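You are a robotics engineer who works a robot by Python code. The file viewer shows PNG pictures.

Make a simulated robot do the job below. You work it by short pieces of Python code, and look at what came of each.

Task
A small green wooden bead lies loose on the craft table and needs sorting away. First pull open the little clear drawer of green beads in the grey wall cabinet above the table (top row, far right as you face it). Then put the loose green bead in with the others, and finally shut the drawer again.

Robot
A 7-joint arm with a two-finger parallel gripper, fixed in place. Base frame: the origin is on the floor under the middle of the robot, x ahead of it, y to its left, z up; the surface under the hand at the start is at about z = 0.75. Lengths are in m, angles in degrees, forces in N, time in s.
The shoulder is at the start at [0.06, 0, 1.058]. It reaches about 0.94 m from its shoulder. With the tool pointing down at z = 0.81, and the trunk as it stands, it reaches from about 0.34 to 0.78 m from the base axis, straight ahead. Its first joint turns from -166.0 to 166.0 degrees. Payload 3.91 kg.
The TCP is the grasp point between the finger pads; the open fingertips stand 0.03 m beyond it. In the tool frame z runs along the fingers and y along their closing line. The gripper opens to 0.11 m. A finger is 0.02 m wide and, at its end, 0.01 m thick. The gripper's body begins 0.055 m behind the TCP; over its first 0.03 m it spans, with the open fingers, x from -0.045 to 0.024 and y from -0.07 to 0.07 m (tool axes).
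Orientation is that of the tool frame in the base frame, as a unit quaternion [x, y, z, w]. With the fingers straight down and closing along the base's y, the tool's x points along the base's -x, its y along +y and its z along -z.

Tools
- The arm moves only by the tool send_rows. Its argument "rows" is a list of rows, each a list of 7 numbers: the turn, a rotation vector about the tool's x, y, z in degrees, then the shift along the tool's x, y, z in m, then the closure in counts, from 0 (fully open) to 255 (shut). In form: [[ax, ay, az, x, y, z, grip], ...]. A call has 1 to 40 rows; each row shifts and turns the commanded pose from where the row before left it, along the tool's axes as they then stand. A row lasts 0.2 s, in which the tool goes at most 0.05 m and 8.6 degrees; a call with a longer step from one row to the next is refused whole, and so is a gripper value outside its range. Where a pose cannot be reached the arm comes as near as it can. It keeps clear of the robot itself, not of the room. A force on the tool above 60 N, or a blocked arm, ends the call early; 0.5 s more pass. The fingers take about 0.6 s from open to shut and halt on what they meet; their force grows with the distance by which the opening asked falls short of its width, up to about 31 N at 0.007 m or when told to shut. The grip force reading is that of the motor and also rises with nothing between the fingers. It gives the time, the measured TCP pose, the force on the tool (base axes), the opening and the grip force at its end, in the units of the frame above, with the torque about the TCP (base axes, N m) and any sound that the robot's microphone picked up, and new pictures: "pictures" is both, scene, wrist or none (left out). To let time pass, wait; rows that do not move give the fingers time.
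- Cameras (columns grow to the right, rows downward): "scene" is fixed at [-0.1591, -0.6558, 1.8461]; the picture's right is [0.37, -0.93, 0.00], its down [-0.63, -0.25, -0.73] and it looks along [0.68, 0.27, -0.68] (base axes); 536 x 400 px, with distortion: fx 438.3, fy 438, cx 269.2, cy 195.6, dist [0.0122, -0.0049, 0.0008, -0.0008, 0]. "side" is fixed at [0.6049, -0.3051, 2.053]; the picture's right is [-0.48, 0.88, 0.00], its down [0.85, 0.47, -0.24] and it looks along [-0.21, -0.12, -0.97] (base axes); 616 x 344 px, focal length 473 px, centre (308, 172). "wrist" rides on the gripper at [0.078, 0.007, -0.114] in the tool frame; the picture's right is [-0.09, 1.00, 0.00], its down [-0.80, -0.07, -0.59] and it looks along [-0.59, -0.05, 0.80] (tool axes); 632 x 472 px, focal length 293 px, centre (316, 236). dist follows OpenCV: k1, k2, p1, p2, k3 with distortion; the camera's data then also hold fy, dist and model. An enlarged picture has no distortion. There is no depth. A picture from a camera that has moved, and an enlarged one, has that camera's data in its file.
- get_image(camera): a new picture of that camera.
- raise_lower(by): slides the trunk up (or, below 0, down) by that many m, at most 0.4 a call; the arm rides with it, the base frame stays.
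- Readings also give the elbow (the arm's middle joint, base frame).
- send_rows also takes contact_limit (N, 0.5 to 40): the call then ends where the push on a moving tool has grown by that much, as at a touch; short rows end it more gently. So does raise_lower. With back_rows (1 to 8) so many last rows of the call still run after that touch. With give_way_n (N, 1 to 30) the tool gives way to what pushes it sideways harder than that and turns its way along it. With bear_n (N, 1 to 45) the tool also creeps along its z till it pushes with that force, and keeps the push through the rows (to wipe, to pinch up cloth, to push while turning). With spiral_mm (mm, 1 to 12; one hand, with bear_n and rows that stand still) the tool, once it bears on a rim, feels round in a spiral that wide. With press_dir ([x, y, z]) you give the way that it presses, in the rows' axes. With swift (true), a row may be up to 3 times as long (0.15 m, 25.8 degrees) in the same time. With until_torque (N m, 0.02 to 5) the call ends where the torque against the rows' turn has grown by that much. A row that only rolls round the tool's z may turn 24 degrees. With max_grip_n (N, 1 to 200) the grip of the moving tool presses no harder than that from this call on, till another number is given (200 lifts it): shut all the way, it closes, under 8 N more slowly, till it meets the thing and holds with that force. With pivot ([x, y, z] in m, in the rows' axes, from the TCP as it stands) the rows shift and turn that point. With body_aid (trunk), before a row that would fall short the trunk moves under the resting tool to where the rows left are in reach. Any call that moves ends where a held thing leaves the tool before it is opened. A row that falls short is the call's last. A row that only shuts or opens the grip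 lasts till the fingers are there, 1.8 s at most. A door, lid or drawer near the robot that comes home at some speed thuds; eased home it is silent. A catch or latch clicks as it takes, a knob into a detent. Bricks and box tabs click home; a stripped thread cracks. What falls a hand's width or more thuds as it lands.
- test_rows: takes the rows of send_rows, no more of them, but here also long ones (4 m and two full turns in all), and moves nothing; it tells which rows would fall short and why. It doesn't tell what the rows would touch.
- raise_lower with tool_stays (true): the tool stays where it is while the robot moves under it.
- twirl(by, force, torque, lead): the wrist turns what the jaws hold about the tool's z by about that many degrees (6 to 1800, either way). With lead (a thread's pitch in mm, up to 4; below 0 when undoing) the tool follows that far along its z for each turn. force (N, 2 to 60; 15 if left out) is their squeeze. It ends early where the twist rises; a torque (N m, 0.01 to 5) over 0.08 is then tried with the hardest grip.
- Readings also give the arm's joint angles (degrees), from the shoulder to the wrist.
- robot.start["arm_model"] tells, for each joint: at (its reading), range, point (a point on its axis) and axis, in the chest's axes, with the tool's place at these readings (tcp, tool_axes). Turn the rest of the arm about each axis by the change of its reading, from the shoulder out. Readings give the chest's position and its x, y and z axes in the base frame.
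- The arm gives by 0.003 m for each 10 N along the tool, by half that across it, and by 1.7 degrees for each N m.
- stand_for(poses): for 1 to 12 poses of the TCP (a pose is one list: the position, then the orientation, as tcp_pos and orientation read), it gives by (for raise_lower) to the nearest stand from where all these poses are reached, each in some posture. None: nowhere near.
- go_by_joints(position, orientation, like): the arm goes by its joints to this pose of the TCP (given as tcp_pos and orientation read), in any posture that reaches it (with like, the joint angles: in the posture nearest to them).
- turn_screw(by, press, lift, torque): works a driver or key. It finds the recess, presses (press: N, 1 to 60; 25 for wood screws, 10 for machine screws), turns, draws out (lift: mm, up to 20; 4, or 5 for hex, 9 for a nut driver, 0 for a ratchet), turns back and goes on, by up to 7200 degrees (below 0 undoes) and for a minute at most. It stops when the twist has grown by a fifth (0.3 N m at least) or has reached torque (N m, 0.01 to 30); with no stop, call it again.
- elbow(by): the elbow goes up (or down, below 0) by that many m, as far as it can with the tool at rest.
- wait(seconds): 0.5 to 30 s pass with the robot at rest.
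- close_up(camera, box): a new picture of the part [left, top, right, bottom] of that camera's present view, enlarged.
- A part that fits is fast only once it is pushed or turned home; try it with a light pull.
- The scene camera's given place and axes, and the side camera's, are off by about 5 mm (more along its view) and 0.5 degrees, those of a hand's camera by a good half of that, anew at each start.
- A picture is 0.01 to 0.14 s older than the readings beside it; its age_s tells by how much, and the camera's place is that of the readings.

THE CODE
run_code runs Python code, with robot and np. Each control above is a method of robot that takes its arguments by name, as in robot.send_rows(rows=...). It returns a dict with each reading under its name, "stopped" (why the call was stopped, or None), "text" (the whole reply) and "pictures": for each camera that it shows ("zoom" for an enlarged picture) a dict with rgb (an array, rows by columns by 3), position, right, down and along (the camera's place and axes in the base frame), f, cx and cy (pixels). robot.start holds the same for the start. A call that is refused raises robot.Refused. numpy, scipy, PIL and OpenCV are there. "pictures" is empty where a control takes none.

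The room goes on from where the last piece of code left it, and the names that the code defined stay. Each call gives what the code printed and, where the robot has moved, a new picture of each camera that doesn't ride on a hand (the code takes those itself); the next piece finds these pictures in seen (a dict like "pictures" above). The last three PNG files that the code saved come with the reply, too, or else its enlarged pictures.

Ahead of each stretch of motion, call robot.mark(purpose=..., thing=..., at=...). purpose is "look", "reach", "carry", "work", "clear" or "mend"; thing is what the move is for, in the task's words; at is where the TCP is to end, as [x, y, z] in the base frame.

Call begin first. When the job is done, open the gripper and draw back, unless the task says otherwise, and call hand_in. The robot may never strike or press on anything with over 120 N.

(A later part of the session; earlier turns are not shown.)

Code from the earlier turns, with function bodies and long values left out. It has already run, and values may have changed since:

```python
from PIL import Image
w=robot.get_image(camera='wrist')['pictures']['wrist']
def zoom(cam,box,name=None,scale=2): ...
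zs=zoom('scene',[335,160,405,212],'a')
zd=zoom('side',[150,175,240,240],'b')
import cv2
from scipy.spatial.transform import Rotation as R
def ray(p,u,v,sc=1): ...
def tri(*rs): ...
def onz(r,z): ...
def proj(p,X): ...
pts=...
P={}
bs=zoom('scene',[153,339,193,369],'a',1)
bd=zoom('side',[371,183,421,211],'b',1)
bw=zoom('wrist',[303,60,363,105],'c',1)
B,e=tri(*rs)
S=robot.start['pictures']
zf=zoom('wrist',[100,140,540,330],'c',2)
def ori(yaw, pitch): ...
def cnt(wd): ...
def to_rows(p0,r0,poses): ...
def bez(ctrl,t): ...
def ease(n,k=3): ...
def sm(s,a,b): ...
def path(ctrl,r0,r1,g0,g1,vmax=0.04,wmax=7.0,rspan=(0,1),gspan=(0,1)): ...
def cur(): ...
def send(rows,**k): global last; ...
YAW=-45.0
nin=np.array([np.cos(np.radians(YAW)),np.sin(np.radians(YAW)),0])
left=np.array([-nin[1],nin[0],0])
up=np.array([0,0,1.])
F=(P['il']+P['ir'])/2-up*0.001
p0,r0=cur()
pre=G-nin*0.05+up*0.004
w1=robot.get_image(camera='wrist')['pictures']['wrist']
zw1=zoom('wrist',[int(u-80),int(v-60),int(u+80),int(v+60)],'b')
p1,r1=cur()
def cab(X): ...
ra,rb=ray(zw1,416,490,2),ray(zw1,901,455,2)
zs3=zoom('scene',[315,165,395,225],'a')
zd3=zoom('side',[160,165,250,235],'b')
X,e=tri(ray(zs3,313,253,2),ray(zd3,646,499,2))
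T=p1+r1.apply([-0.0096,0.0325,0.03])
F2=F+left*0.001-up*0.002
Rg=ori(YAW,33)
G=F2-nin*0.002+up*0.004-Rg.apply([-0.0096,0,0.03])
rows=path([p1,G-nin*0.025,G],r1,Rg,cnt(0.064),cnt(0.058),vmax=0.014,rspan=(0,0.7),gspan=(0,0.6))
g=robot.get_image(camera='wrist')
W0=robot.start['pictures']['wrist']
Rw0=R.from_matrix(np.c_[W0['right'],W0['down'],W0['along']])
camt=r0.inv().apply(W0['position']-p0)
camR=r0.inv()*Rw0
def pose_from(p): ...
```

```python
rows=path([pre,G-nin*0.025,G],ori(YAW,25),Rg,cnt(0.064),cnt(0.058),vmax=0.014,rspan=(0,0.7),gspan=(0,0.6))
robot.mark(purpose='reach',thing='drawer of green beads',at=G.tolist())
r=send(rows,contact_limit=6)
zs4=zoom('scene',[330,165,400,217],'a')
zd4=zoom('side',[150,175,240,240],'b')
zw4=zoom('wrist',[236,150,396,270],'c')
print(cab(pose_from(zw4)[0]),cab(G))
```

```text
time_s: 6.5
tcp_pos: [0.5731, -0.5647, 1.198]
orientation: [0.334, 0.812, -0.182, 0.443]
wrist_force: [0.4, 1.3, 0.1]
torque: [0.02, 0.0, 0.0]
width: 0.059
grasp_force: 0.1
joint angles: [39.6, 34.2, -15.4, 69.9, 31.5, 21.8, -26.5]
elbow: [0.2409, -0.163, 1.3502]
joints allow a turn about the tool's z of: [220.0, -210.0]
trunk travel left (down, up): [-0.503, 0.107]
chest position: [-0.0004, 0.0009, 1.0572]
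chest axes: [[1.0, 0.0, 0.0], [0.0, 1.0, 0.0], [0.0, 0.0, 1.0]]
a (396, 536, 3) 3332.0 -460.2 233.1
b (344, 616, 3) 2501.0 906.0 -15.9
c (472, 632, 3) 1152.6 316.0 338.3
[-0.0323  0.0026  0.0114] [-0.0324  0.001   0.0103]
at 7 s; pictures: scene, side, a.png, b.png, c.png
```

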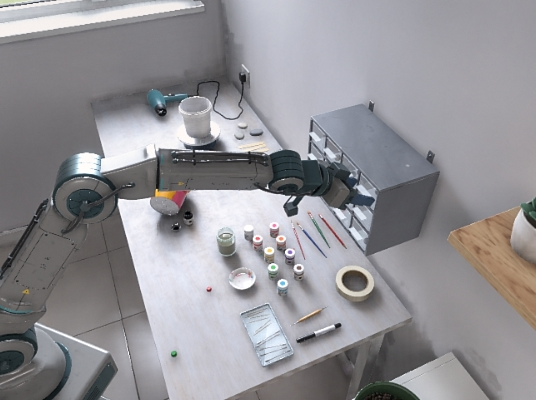

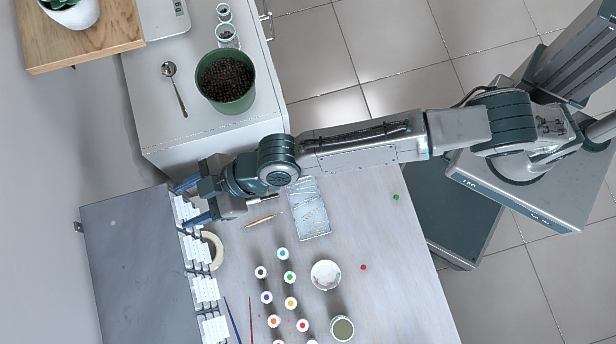

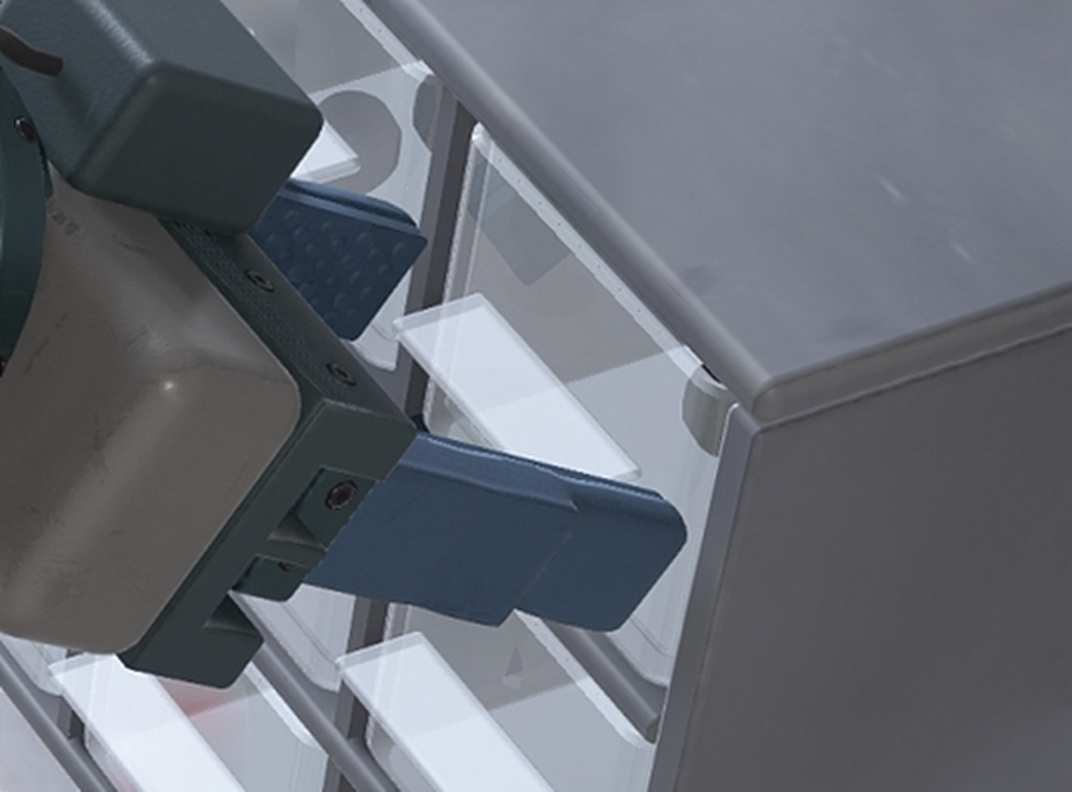

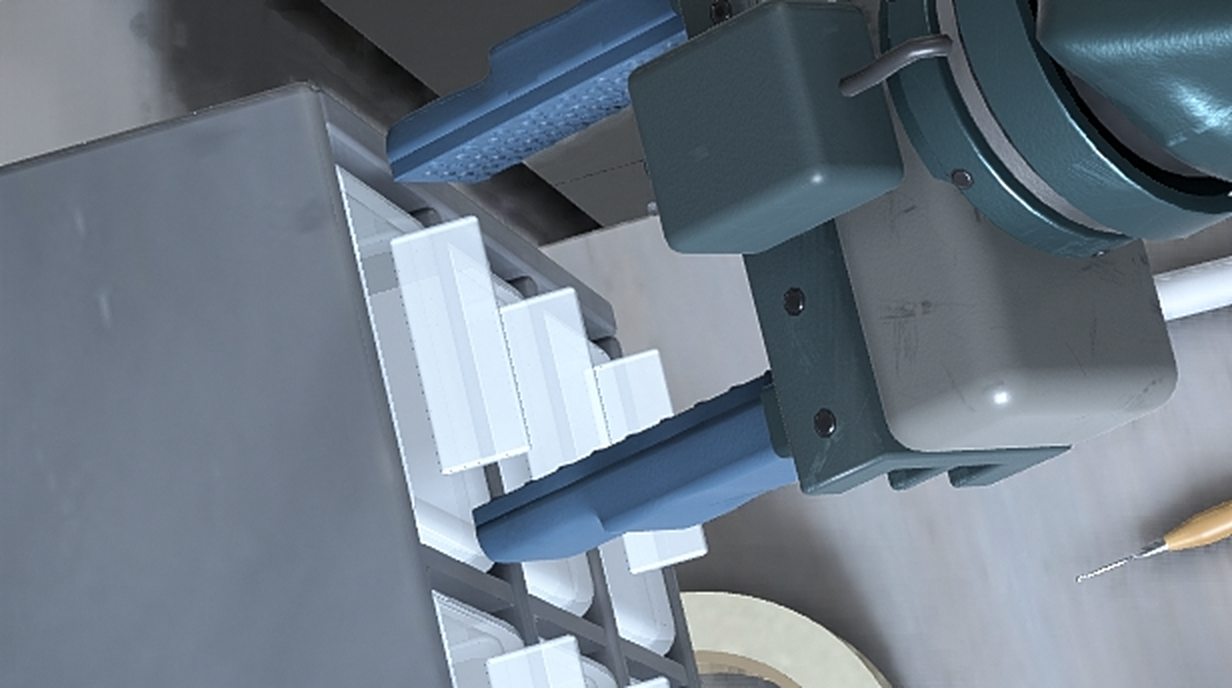

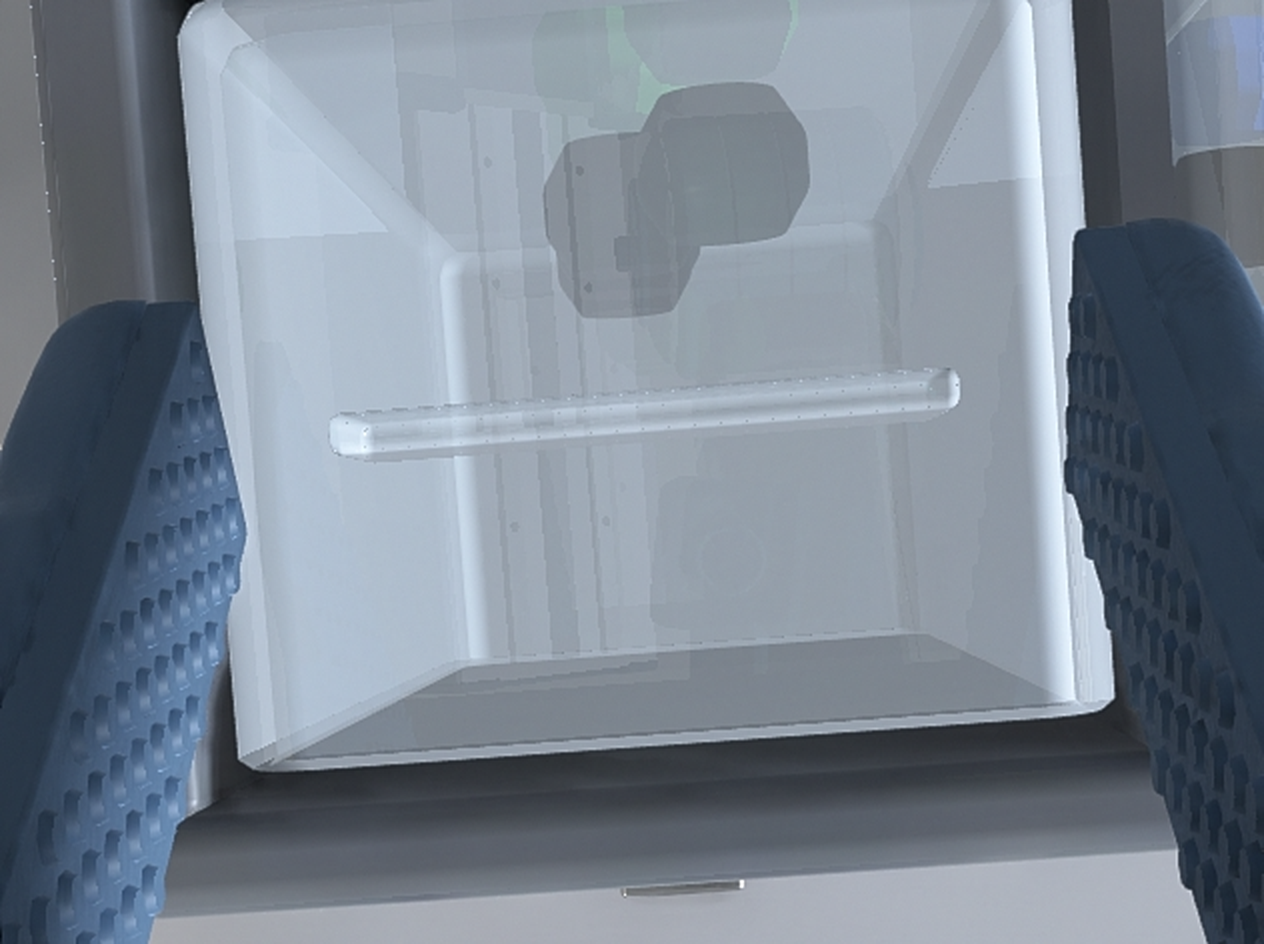

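```python
G2=G+left*0.0007-up*0.0015
r=send(to_rows(G,Rg,[(G2,Rg,cnt(0.05)),(G2,Rg,255),(G2,Rg,255)]),max_grip_n=15)
zd5=zoom('side',[150,175,240,240],'b')
zw5=zoom('wrist',[236,150,396,270],'c')
print(cab(pose_from(zw5)[0]),cab(G2))
```

```text
time_s: 8.4
tcp_pos: [0.5704, -0.5657, 1.1985]
orientation: [0.335, 0.811, -0.182, 0.442]
wrist_force: [-1.8, -2.4, 0.6]
mean force: [-0.21, -0.79, 0.0]
torque: [-0.02, -0.04, -0.01]
width: 0.0435
grasp_force: 13.9
joint angles: [39.4, 34.1, -15.6, 70.2, 31.3, 21.5, -26.3]
elbow: [0.2435, -0.1631, 1.3519]
joints allow a turn about the tool's z of: [220.0, -210.0]
trunk travel left (down, up): [-0.503, 0.107]
chest position: [-0.0004, 0.0005, 1.0572]
chest axes: [[1.0, -0.0002, 0.0], [0.0002, 1.0, 0.0004], [0.0, -0.0004, 1.0]]
b (344, 616, 3) 2501.0 906.0 -15.9
c (472, 632, 3) 1152.6 316.0 338.3
[-0.032   0.0018  0.009 ] [-0.0324  0.0017  0.0088]
at 8 s; pictures: scene, side, b.png, c.png
```

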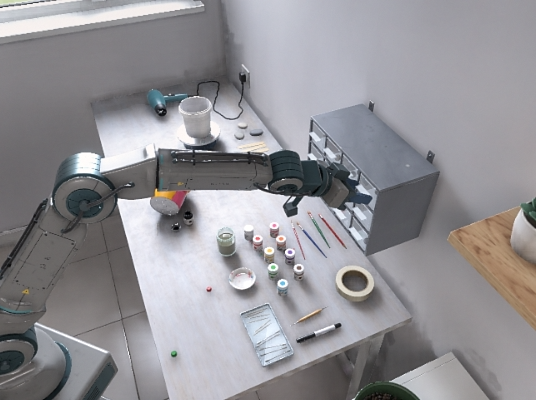

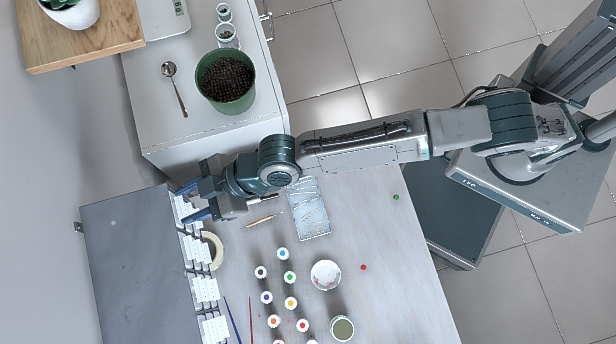

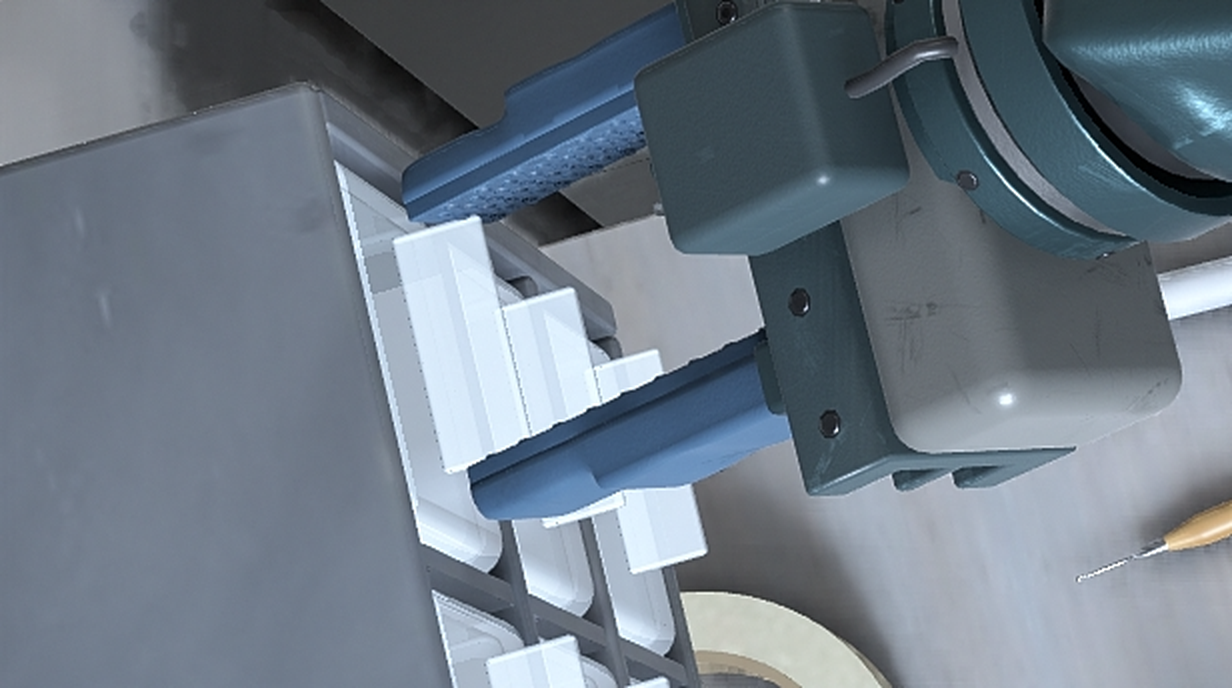

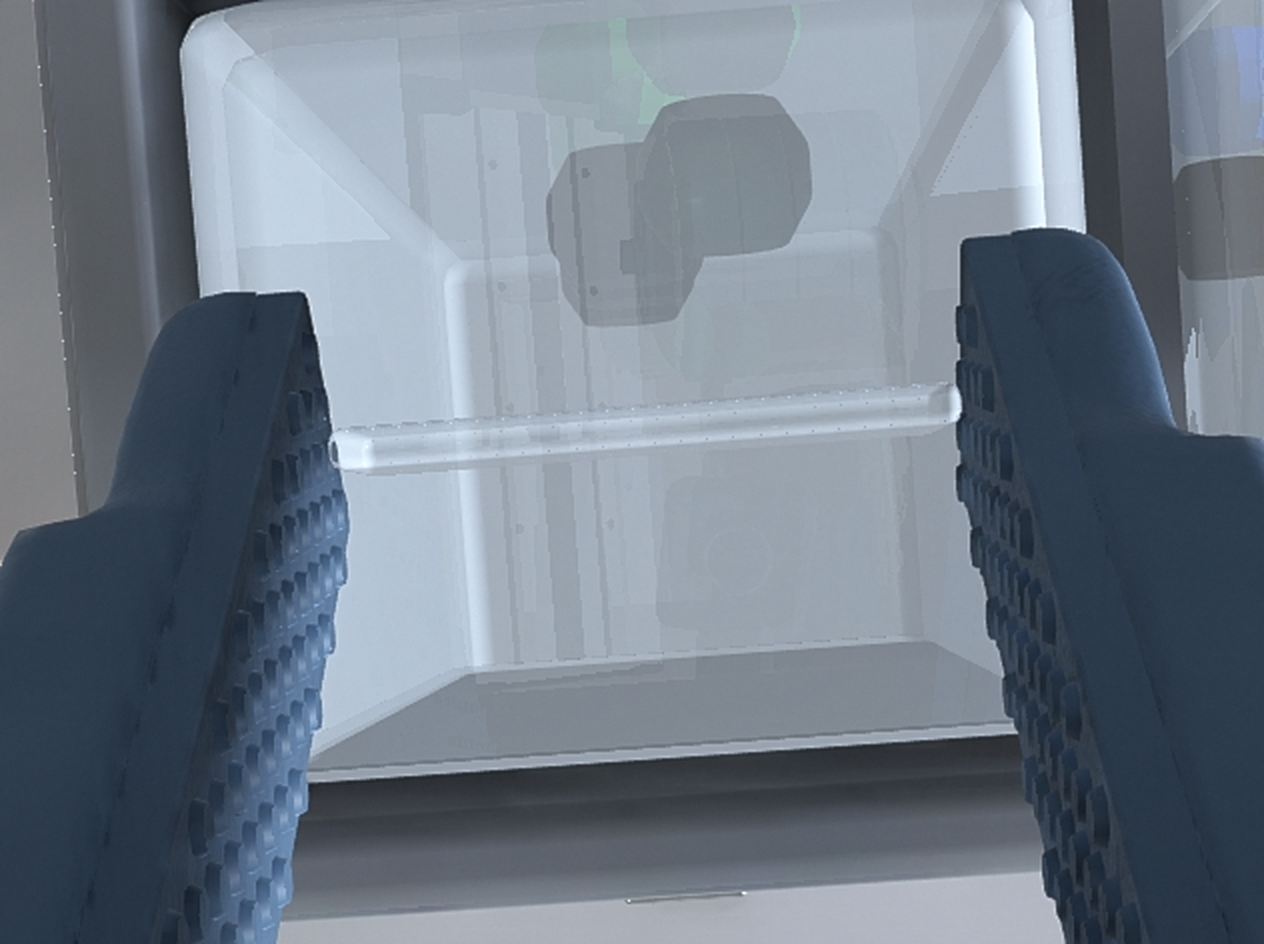

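```python
O=G2-nin*0.09
robot.mark(purpose='work',thing='drawer of green beads',at=O.tolist())
r=send(path([G2,O],Rg,Rg,255,255,vmax=0.005),contact_limit=12)
zs6=zoom('scene',[300,165,400,240],'a')
zd6=zoom('side',[155,165,275,235],'b')
zw6=zoom('wrist',[216,120,416,270],'c')
print(cab(pose_from(zw6)[0]),cab(O))
```

```text
time_s: 13.0
tcp_pos: [0.5078, -0.5017, 1.1976]
orientation: [0.336, 0.812, -0.184, 0.441]
wrist_force: [-1.4, -1.5, -0.3]
torque: [0.09, -0.04, 0.24]
width: 0.0435
grasp_force: 13.8
joint angles: [41.0, 19.5, -10.7, 92.5, 32.6, 13.0, -32.2]
elbow: [0.1783, -0.1111, 1.4048]
joints allow a turn about the tool's z of: [230.0, -220.0]
trunk travel left (down, up): [-0.503, 0.107]
chest position: [-0.0004, 0.0005, 1.0572]
chest axes: [[1.0, -0.0001, 0.0], [0.0001, 1.0, 0.0003], [0.0, -0.0003, 1.0]]
a (396, 536, 3) 2309.8 -157.7 161.6
b (344, 616, 3) 2322.3 765.0 34.4
c (472, 632, 3) 922.1 316.0 365.0
[-0.1235  0.0022  0.0088] [-0.1224  0.0017  0.0088]
at 13 s; pictures: scene, side, a.png, b.png, c.png
```

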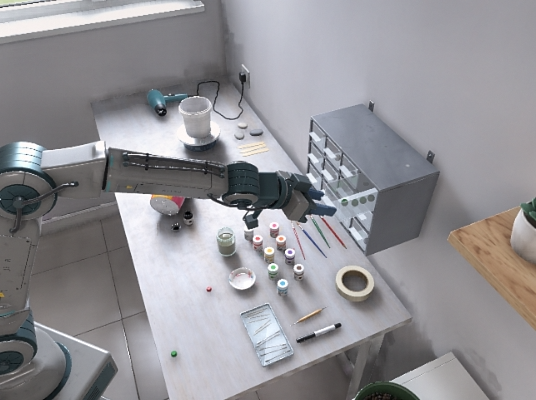

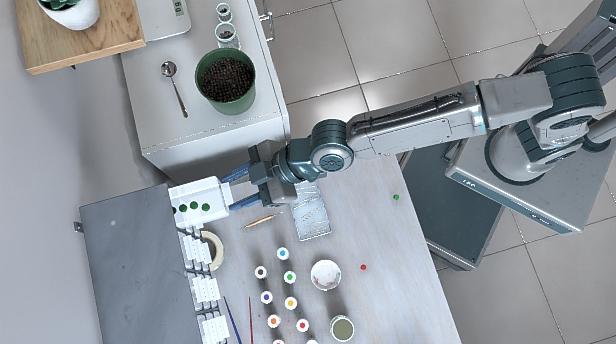

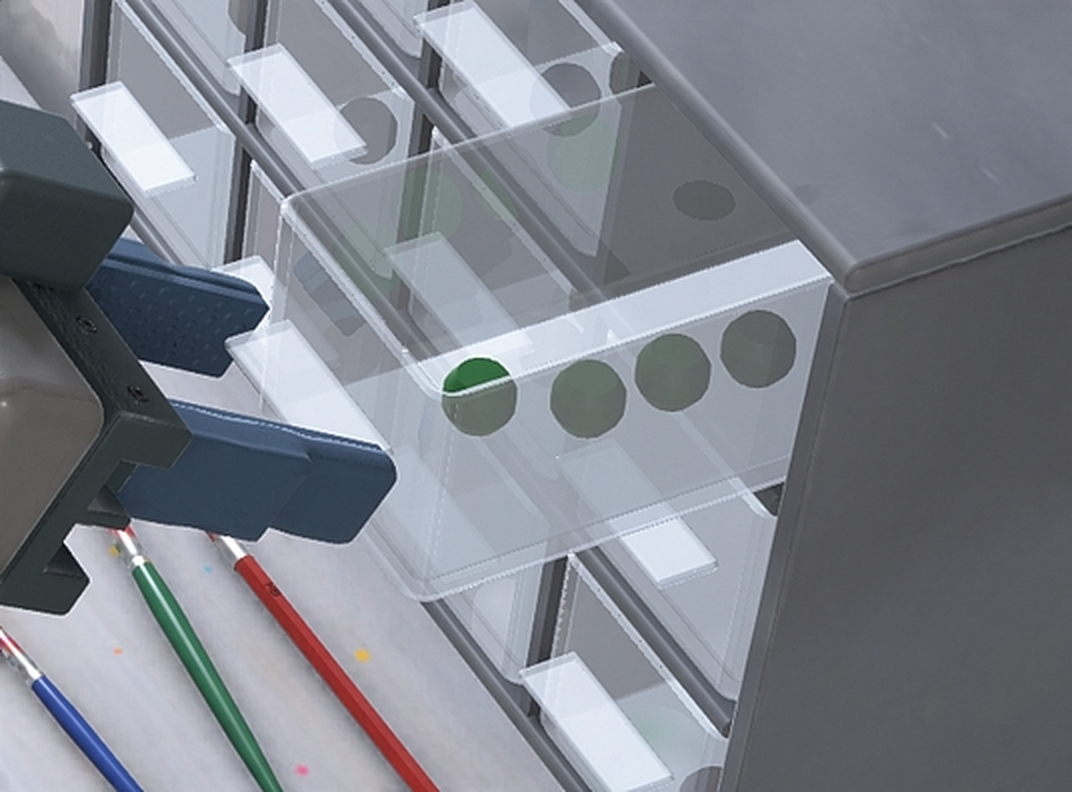

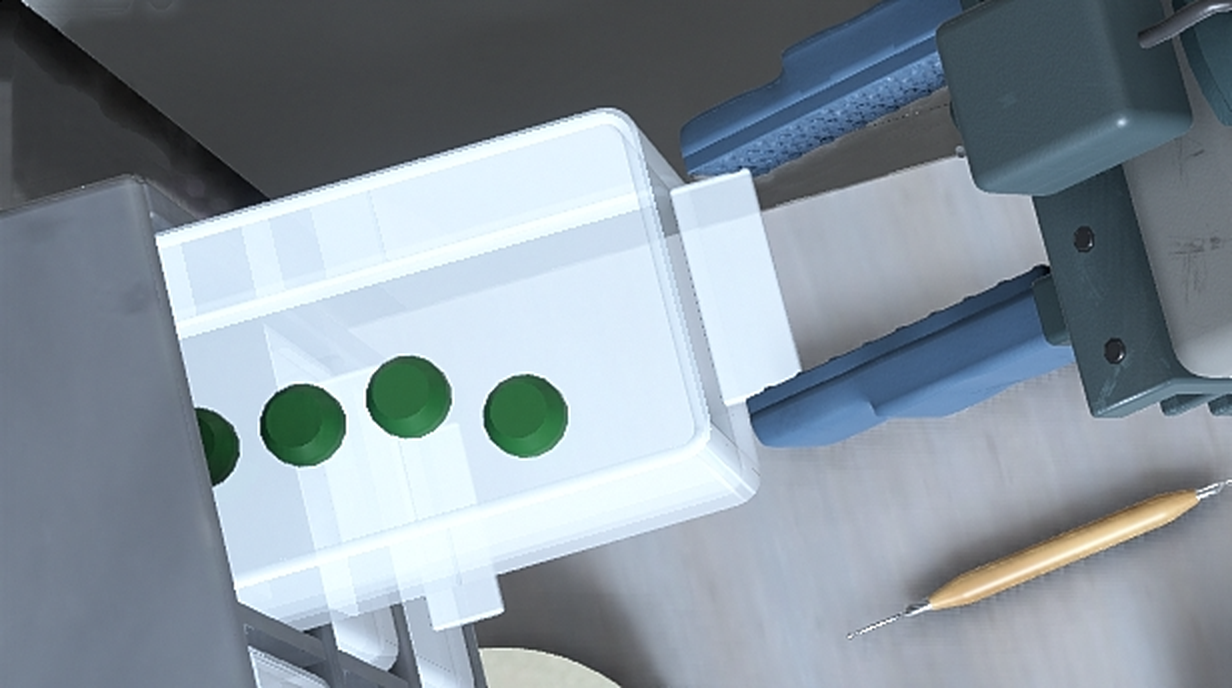

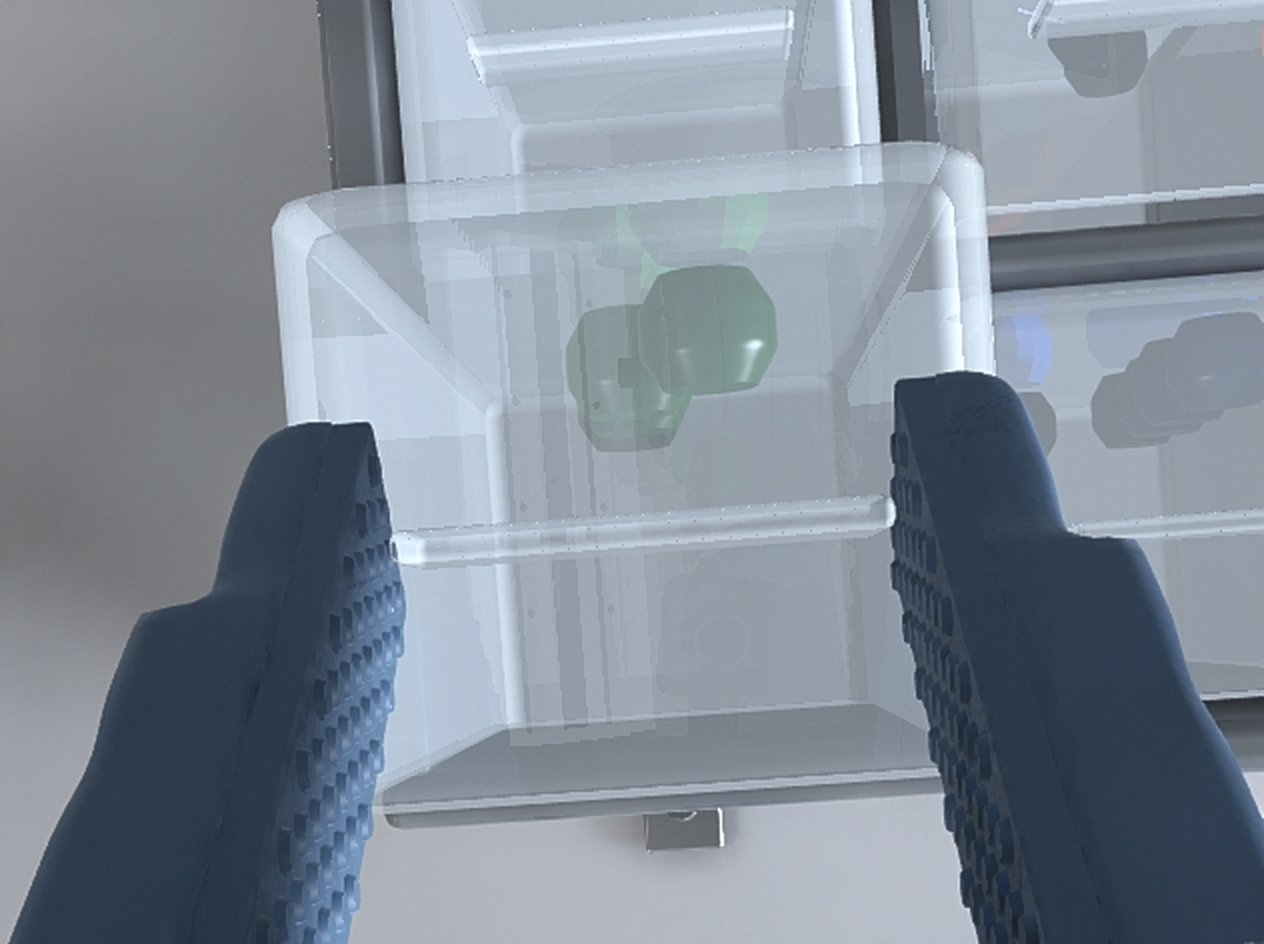

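```python
off=np.array([0.0007,0.0012,-0.0022])
for k,a,b in (('rimFL',(284,205),(707,444)),('rimFR',(445,397),(620,112)),('rimBR',(828,280),(157,238)),('b1',(476,376),(520,410)),('b2',(586,378),(403,391)),('b3',(672,352),(296,420)),('tab ol',(228,343),(801,375))):
    X,e=tri(ray(zs6,*a,2),ray(zd6,*b,2)); print(k,cab(X)+off,e)
# finger outline from the wrist view (camera-side face x=+0.0096)
pw,rw=pose_from(zw6)
for p,uvs in ((zw6,((372,423),(270,435),(215,595),(140,612),(0,925),(897,380),(1010,385),(1065,530),(1138,540),(1263,880))),):
  for uv in uvs:
    o,d=ray(p,*uv,2); o=rw.inv().apply(o-pw); d=rw.inv().apply(d); print(uv,o+d*(0.007-o[0])/d[0])
print([onz(r_,0.764) for r_ in (ray(bs,274,181),ray(bd,315,168),ray(bw,316.5,243))])
print('chest corner',tri(ray(S['scene'],213,700,2),ray(S['side'],892,345,2)))
```

```text
rimFL [-0.0863  0.0334  0.0199] [0.0009, 0.0009]
rimFR [-0.0859 -0.0315  0.0217] [0.0008, 0.0008]
rimBR [ 0.0025 -0.0323  0.0215] [0.0014, 0.0014]
b1 [-0.0487  0.0085 -0.0214] [0.0002, 0.0002]
b2 [-0.0278 -0.0014 -0.0213] [0.0003, 0.0003]
b3 [-0.0067 -0.0017 -0.0214] [0.0004, 0.0004]
tab ol [-0.104  0.021 -0.002] [0.0007, 0.0007]
(372, 423) [ 0.007  -0.0218  0.0298]
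(270, 435) [ 0.007  -0.0306  0.029 ]
(215, 595) [ 0.007  -0.0306  0.0032]
(140, 612) [ 0.007  -0.036   0.0016]
(0, 925) [ 0.007  -0.037  -0.0327]
(897, 380) [0.007  0.0236 0.0302]
(1010, 385) [0.007  0.0327 0.0276]
(1065, 530) [0.007  0.0329 0.0036]
(1138, 540) [0.007  0.0377 0.0015]
(1263, 880) [ 0.007   0.0367 -0.0358]
[array([ 0.2699, -0.2176,  0.764 ]), array([ 0.2641, -0.2121,  0.764 ]), array([ 0.2769, -0.2137,  0.764 ])]
chest corner (array([ 0.1739, -0.1304,  0.8893]), [0.0108, 0.0108])
at 13 s; pictures: none, as the robot has not moved
```

```python
Rb=ori(-68,90)
H=np.array([0.273,-0.215,0.845])
gr=cnt(0.055)
rows1=[[0,0,0,0,0,0,gr]]
rows2=path([O,O-nin*0.17,H+np.array([0.015,-0.02,0.2]),H],Rg,Rb,gr,gr,vmax=0.042,rspan=(0.05,0.9))
def rollout(p,r,rows):
    out=[]
    for x in rows:
        p=p+r.apply(x[3:6]); r=r*R.from_rotvec(np.radians(x[:3])); out.append((p,r))
    return out
print([round(float(np.linalg.norm(np.maximum(0,(p+r_.apply(camt)-[0.18,-0.14,0.9])*[1,-1,1]))),3) for p,r_ in rollout(O,Rg,rows2)])
t=robot.test_rows(rows=rows1+rows2)['text']; print(len(rows2),t)
if t.startswith('every'):
    robot.mark(purpose='clear',thing='drawer of green beads',at=O.tolist())
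    send(rows1)
    robot.mark(purpose='reach',thing='loose green bead',at=[0.273,-0.215,0.783])
    send(rows2)
    w7=robot.get_image(camera='wrist')['pictures']['wrist']
    Image.fromarray(w7['rgb']).save('a.png')
    u,v=proj(w7,[0.273,-0.214,0.758])
    zw7=zoom('wrist',[int(u-60),int(v-45),int(u+60),int(v+45)],'b',1)
    zs7=zoom('scene',[125,300,215,370],'c',2)
    print(pose_from(zw7)[0])
```

```text
[0.447, 0.427, 0.4, 0.374, 0.35, 0.328, 0.306, 0.285, 0.263, 0.239, 0.214, 0.186, 0.156, 0.124, 0.102, 0.092]
16 every row is in reach
time_s: 14.4
tcp_pos: [0.5059, -0.5018, 1.1969]
orientation: [0.336, 0.812, -0.184, 0.441]
wrist_force: [0.5, 0.1, 0.2]
mean force: [-0.23, -0.12, -0.54]
torque: [-0.01, -0.02, 0.01]
width: 0.0546
grasp_force: 0.1
joint angles: [41.3, 19.6, -10.5, 92.5, 32.7, 13.0, -32.5]
elbow: [0.1783, -0.1141, 1.4041]
joints allow a turn about the tool's z of: [230.0, -220.0]
trunk travel left (down, up): [-0.503, 0.107]
chest position: [-0.0005, 0.0007, 1.0572]
chest axes: [[1.0, 0.0001, 0.0001], [-0.0001, 1.0, 0.0002], [-0.0001, -0.0002, 1.0]]
time_s: 18.5
tcp_pos: [0.2718, -0.214, 0.8461]
orientation: [0.559, 0.829, -0.001, -0.001]
wrist_force: [0.0, -0.7, 0.0]
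torque: [-0.02, 0.0, 0.02]
width: 0.0546
grasp_force: 0.1
joint angles: [34.5, 25.5, -11.6, 143.4, 22.8, 12.6, 0.7]
elbow: [0.2194, -0.119, 1.3849]
joints allow a turn about the tool's z of: [220.0, -260.0]
trunk travel left (down, up): [-0.503, 0.107]
chest position: [-0.0003, 0.0009, 1.0572]
chest axes: [[1.0, 0.0, -0.0001], [0.0, 1.0, 0.0], [0.0001, 0.0, 1.0]]
b (472, 632, 3) 1536.8 321.2 671.3
c (396, 536, 3) 2480.1 827.2 -589.1
[ 0.2736 -0.2161  0.8456]
at 19 s; pictures: scene, side, a.png, b.png, c.png
```

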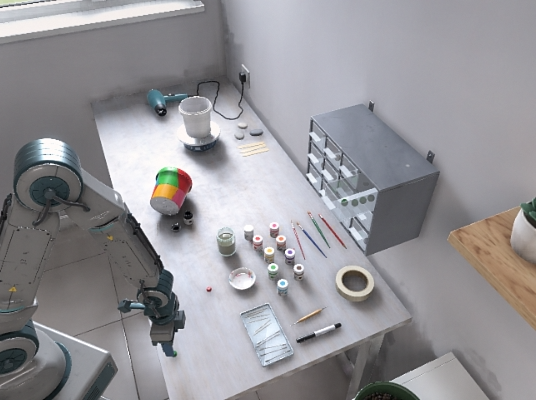

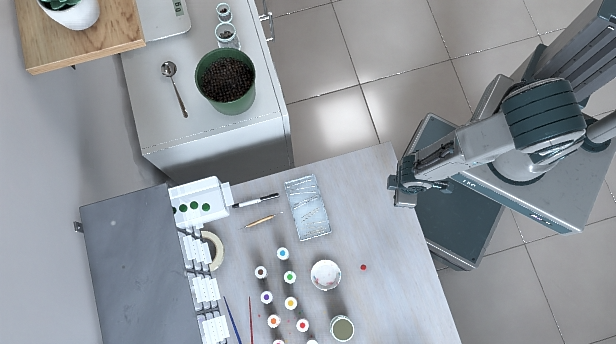

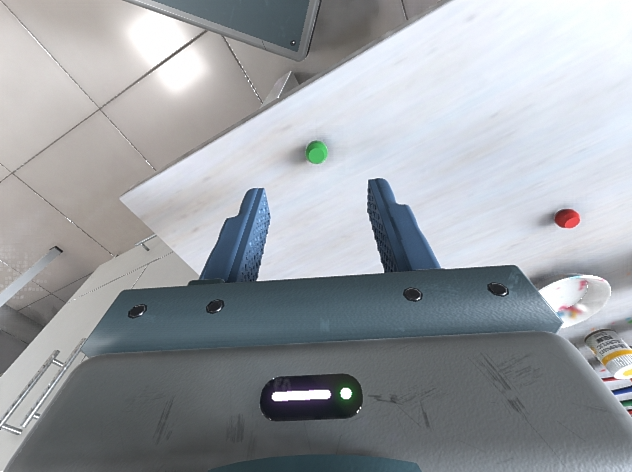

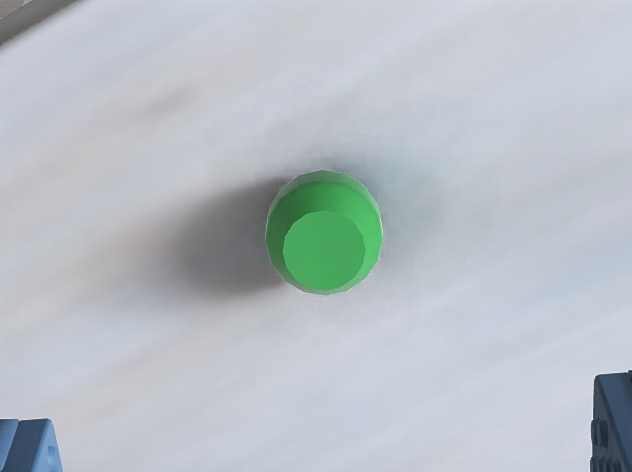

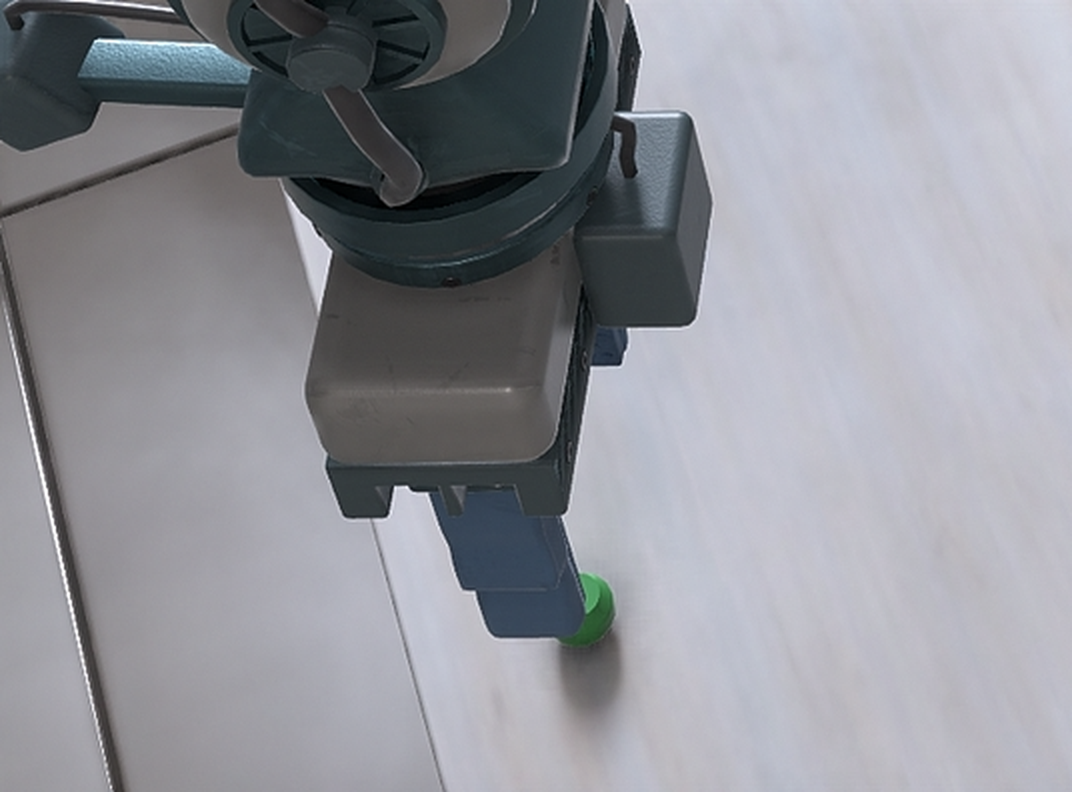

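```python
from scipy.optimize import least_squares
print('size range',0.016*zw7['f']/117.5)
r_=ray(zw7,324,233); o,d=r_; print('centre by size',o+d*(0.016*zw7['f']/117.5)/(d@zw7['along']))
print('top, two wrist views',tri(ray(zw7,324,250),ray(bw,316.5,243)))
def redc(p):
    a=p['rgb'].astype(int); m=((a[...,0]-a[...,1])>60)&((a[...,0]-a[...,2])>50)
    n,l,st,c=cv2.connectedComponentsWithStats(m.astype(np.uint8)); i=1+np.argmax(st[1:,4]); return tuple(c[i])
rs_=zoom('scene',[189,275,229,305]); rd_=zoom('side',[338,253,388,281]); rw_=zoom('wrist',[527,188,607,248])
p7,r7=pose_from(zw7); pa,ra=pose_from(zw1); p6,r6=pose_from(zw6)
obs=[] # cam, picture, uv, scale, point id or fixed point
def add(pt,*l):
    for c,p,uv,sc in l: obs.append((c,p,uv,sc,pt))
add('bead',(0,bs,(274,181),1),(1,bd,(315,168),1),(2,bw,(316.5,243),1),(2,zw7,(324,250),1))
add('red',(0,rs_,redc(rs_),1),(1,rd_,redc(rd_),1),(2,rw_,redc(rw_),1),(2,zf,(687.5,278),2))
add('corner',(1,S['side'],(781,283),2),(2,w,(290,12.5),1),(2,w7,(119.5,198.5),1))
add('or',(0,zs,(478,577),2),(1,zd,(476,216),2),(2,zw1,(416,503),2))
add('ol',(0,zs,(320,397),2),(1,zd,(529,447),2),(2,zw1,(901,468),2))
fc=lambda p,r,x,y:p+r.apply([x*0.0096,y,0.03])
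add(fc(pa,ra,1,-.0325),(2,zw1,(135,470),2)); add(fc(pa,ra,-1,-.0325),(2,zw1,(190,700),2),(1,zd3,(563,165),2))
add(fc(pa,ra,1,.0325),(2,zw1,(1105,392),2),(0,zs3,(266,345),2)); add(fc(pa,ra,-1,.0325),(2,zw1,(1092,635),2),(0,zs3,(313,253),2),(1,zd3,(646,499),2))
add(fc(p0,r0,1,-.055),(2,zf,(329,348),2)); add(fc(p0,r0,1,.055),(2,zf,(921,301),2))
ids=['bead','red','corner','or','ol']; X0=[B,[0.483,-0.209,0.76],[0.137,-0.297,0.75],P['or'],P['ol']]
def cray(x,c,p,uv,sc):
    o,d=ray(p,*uv,sc); M=np.c_[p['right'],p['down'],p['along']]; e=x[6*c:6*c+6]
    return o+M@e[:3],R.from_rotvec(M@e[3:]).apply(d)
def res(x):
    out=[]
    for c,p,uv,sc,pt in obs:
        X=x[18+3*ids.index(pt):][:3] if isinstance(pt,str) else pt
        o,d=cray(x,c,p,uv,sc); out+=list(np.cross(X-o,d)/0.0007)
    for c,k in enumerate((1,1,.6)): out+=list(x[6*c:6*c+6]/(k*np.array([.004,.004,.007,.006,.006,.006])))
    return np.array(out)
sol=least_squares(res,np.r_[np.zeros(18),np.ravel(X0)]); cal=sol.x
print(cal[:18].reshape(3,6)); print(cal[18:].reshape(-1,3)); print(np.sqrt(np.diag(np.linalg.inv(sol.jac.T@sol.jac)))[18:].reshape(-1,3),sol.cost)
```

```text
size range 0.2092663829787234
centre by size [ 0.2734 -0.2139  0.7563]
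top, two wrist views (array([ 0.275 , -0.2135,  0.7645]), [0.0018, 0.0018])
None (396, 536, 3) 5777.9 1060.3 -1045.6
None (344, 616, 3) 5805.8 -367.7 -995.1
None (472, 632, 3) 2305.1 -1658.5 377.6
[[ 0.0003 -0.0007  0.0007 -0.0004 -0.0001  0.0053]
 [-0.0015  0.0007  0.005  -0.0041 -0.0012  0.0087]
 [-0.0014 -0.0017  0.0019  0.0048  0.0032 -0.0016]]
[[ 0.2726 -0.2128  0.7598]
 [ 0.4875 -0.206   0.7539]
 [ 0.1325 -0.2974  0.7496]
 [ 0.57   -0.5957  1.1863]
 [ 0.6003 -0.5656  1.1864]]
[[0.0006 0.0008 0.0019]
 [0.0009 0.0008 0.0015]
 [0.0009 0.0009 0.0017]
 [0.0006 0.0006 0.0006]
 [0.0007 0.0006 0.0006]] 9.436766239615398
at 19 s; pictures: 063_zoom.png, 064_zoom.png, 065_zoom.png
```

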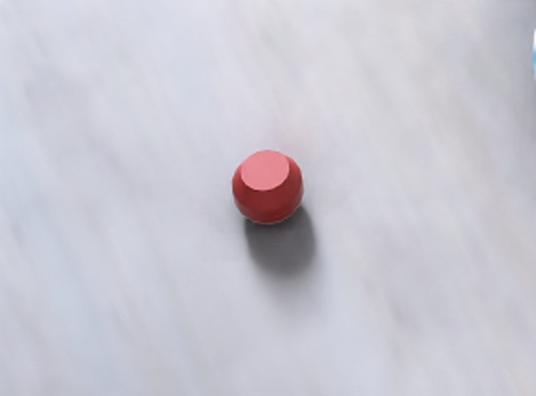

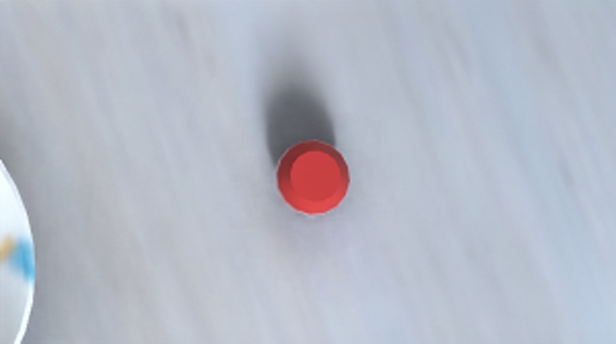

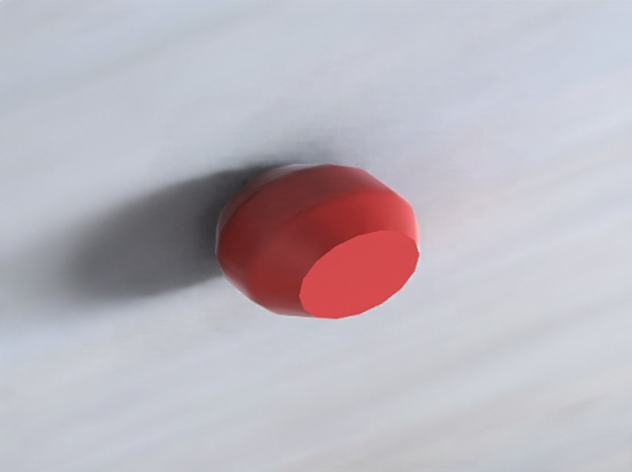

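```python
Bg=np.array([0.2724,-0.2125,0.7808])
robot.mark(purpose='reach',thing='loose green bead',at=Bg.tolist())
send(path([H,Bg+up*0.03,Bg],Rb,Rb,gr,cnt(0.034),vmax=0.005),contact_limit=5)
zw8=zoom('wrist',[256,150,376,240],'b',1)
zs8=zoom('scene',[145,330,205,375],'c',1)
p8,r8=pose_from(zw8); print(p8)
```

```text
time_s: 22.0
tcp_pos: [0.2718, -0.2121, 0.7803]
orientation: [0.558, 0.83, -0.003, -0.001]
wrist_force: [-0.7, -0.2, -0.5]
torque: [0.01, 0.02, 0.0]
width: 0.0352
grasp_force: 0.2
joint angles: [44.3, 37.6, -0.6, 142.3, 25.4, 0.3, -2.3]
elbow: [0.2464, -0.1835, 1.3363]
joints allow a turn about the tool's z of: [310.0, -360.0]
trunk travel left (down, up): [-0.503, 0.107]
chest position: [-0.0003, 0.0007, 1.0572]
chest axes: [[1.0, 0.0, -0.0001], [0.0, 1.0, 0.0001], [0.0001, -0.0001, 1.0]]
b (472, 632, 3) 1536.8 316.0 451.0
c (396, 536, 3) 3862.6 1095.0 -1181.1
[ 0.2716 -0.2135  0.78  ]
at 22 s; pictures: scene, side, b.png, c.png
```

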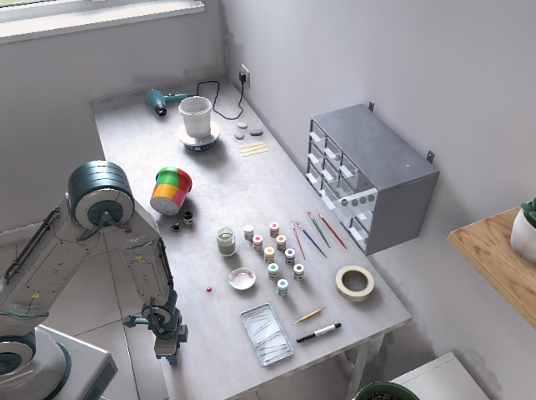

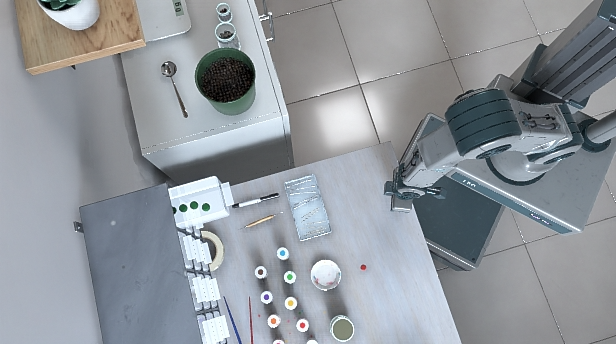

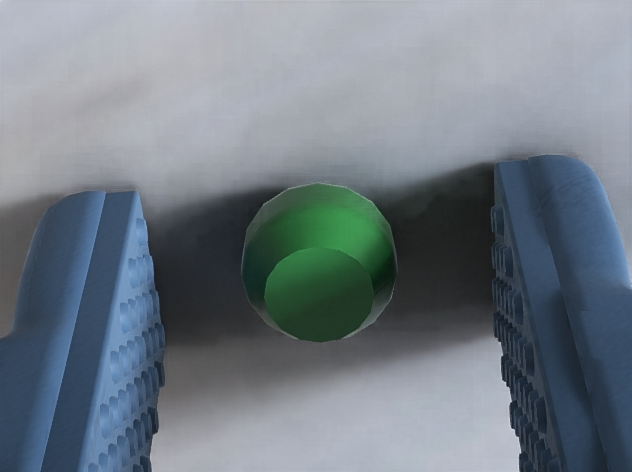

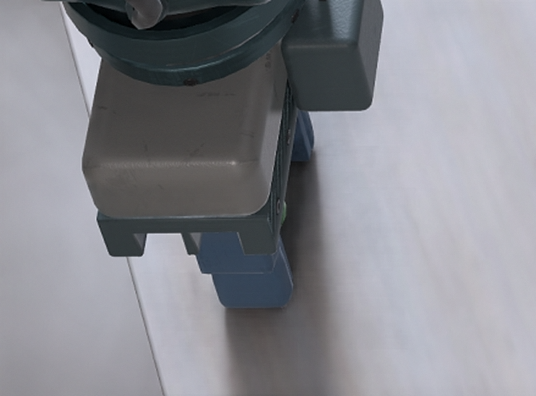

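```python
add('bead',(2,zw8,(319,294),1))
add(fc(p8,r8,1,-.0176),(2,zw8,(139,191),1)); add(fc(p8,r8,1,.0176),(2,zw8,(495,162),1))
sol=least_squares(res,cal); cal=sol.x; print(cal[18:].reshape(-1,3),sol.cost)
print('bead top in tool',r8.inv().apply(cal[18:21]-p8))
o,d=cray(cal,2,zw8,(320,268),1); X=o+d*(0.016*zw8['f']/156)/(d@zw8['along']); print(X,r8.inv().apply(X-p8))
```

```text
[[ 0.272  -0.2131  0.7587]
 [ 0.4871 -0.2062  0.7536]
 [ 0.1321 -0.2978  0.7488]
 [ 0.5701 -0.5958  1.1863]
 [ 0.6003 -0.5656  1.1863]] 11.75872966141065
bead top in tool [0.0003 0.0005 0.0214]
[ 0.2711 -0.2129  0.7533] [ 0.0008 -0.0002  0.0267]
at 22 s; pictures: none, as the robot has not moved
```

```python
Bg2=Bg-up*0.003
r=send(to_rows(Bg,Rb,[(Bg-up*0.0015,Rb,cnt(0.030)),(Bg2,Rb,cnt(0.026))]),contact_limit=4)
if r['stopped'] is None:
    send([[0,0,0,0,0,0,255]]*2,max_grip_n=12)
zw9=zoom('wrist',[256,150,376,240],'b',1)
p9,r9=pose_from(zw9); print(p9)
```

```text
time_s: 23.1
tcp_pos: [0.271, -0.2128, 0.7798]
orientation: [0.558, 0.83, 0.0, 0.0]
wrist_force: [0.5, -0.6, 0.0]
torque: [-0.01, -0.01, 0.01]
width: 0.0262
grasp_force: 0.0
joint angles: [45.3, 37.7, 0.1, 142.3, 25.2, -0.1, -2.5]
elbow: [0.2442, -0.1878, 1.3342]
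joints allow a turn about the tool's z of: [310.0, -350.0]
trunk travel left (down, up): [-0.503, 0.107]
chest position: [-0.0003, 0.0008, 1.0572]
chest axes: [[1.0, 0.0, -0.0001], [0.0, 1.0, 0.0], [0.0001, 0.0, 1.0]]
stopped in row 2: the force on the tool changed by as much as was asked; the commanded pose now lies on the row's line, as far along as the tool got
b (472, 632, 3) 1536.8 316.0 451.0
[ 0.2716 -0.2125  0.7801]
at 23 s; pictures: scene, side, b.png
```

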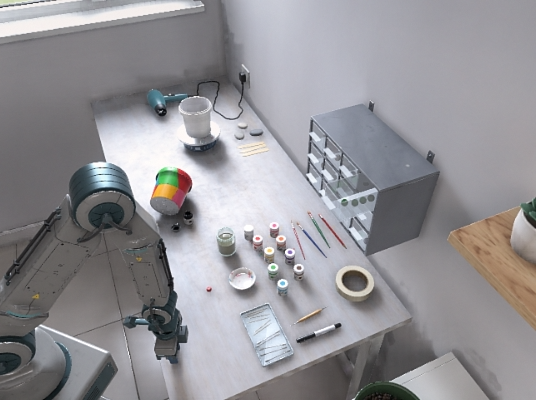

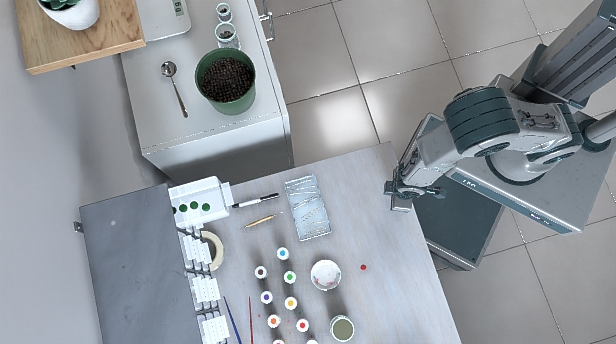

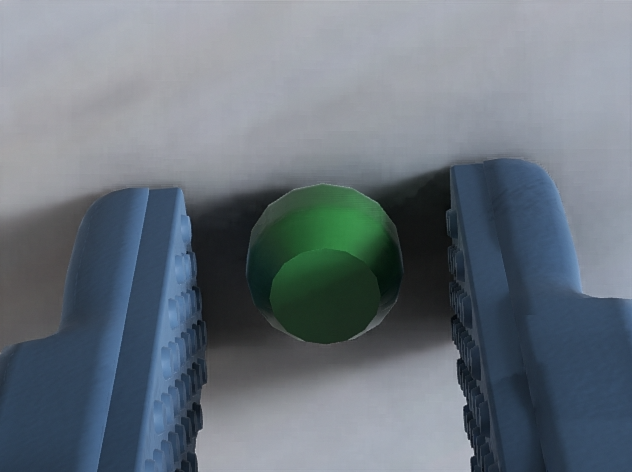

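```python
send([[0,0,0,0,0,-0.0008,cnt(0.021)],[0,0,0,0,0,0,255]],max_grip_n=12)
zw10=zoom('wrist',[256,150,376,240],'b',1)
p10,r10=pose_from(zw10); print(p10)
zs10=zoom('scene',[300,165,400,240],'a')
zd10=zoom('side',[155,165,275,235],'c')
```

```text
time_s: 24.4
tcp_pos: [0.2718, -0.2148, 0.7815]
orientation: [0.558, 0.83, 0.0, 0.0]
wrist_force: [-0.2, -0.3, -0.7]
torque: [0.02, -0.01, -0.01]
width: 0.0151
grasp_force: 11.0
joint angles: [45.2, 37.6, 0.0, 142.4, 25.2, 0.0, -2.5]
elbow: [0.2443, -0.1849, 1.3351]
joints allow a turn about the tool's z of: [310.0, -350.0]
trunk travel left (down, up): [-0.503, 0.107]
chest position: [-0.0004, 0.0008, 1.0572]
chest axes: [[1.0, 0.0, 0.0], [0.0, 1.0, 0.0], [0.0, 0.0, 1.0]]
b (472, 632, 3) 1536.8 316.0 451.0
[ 0.2714 -0.2122  0.7802]
a (396, 536, 3) 2309.8 -157.7 161.6
c (344, 616, 3) 2322.3 765.0 34.4
at 24 s; pictures: scene, side, b.png, a.png, c.png
```

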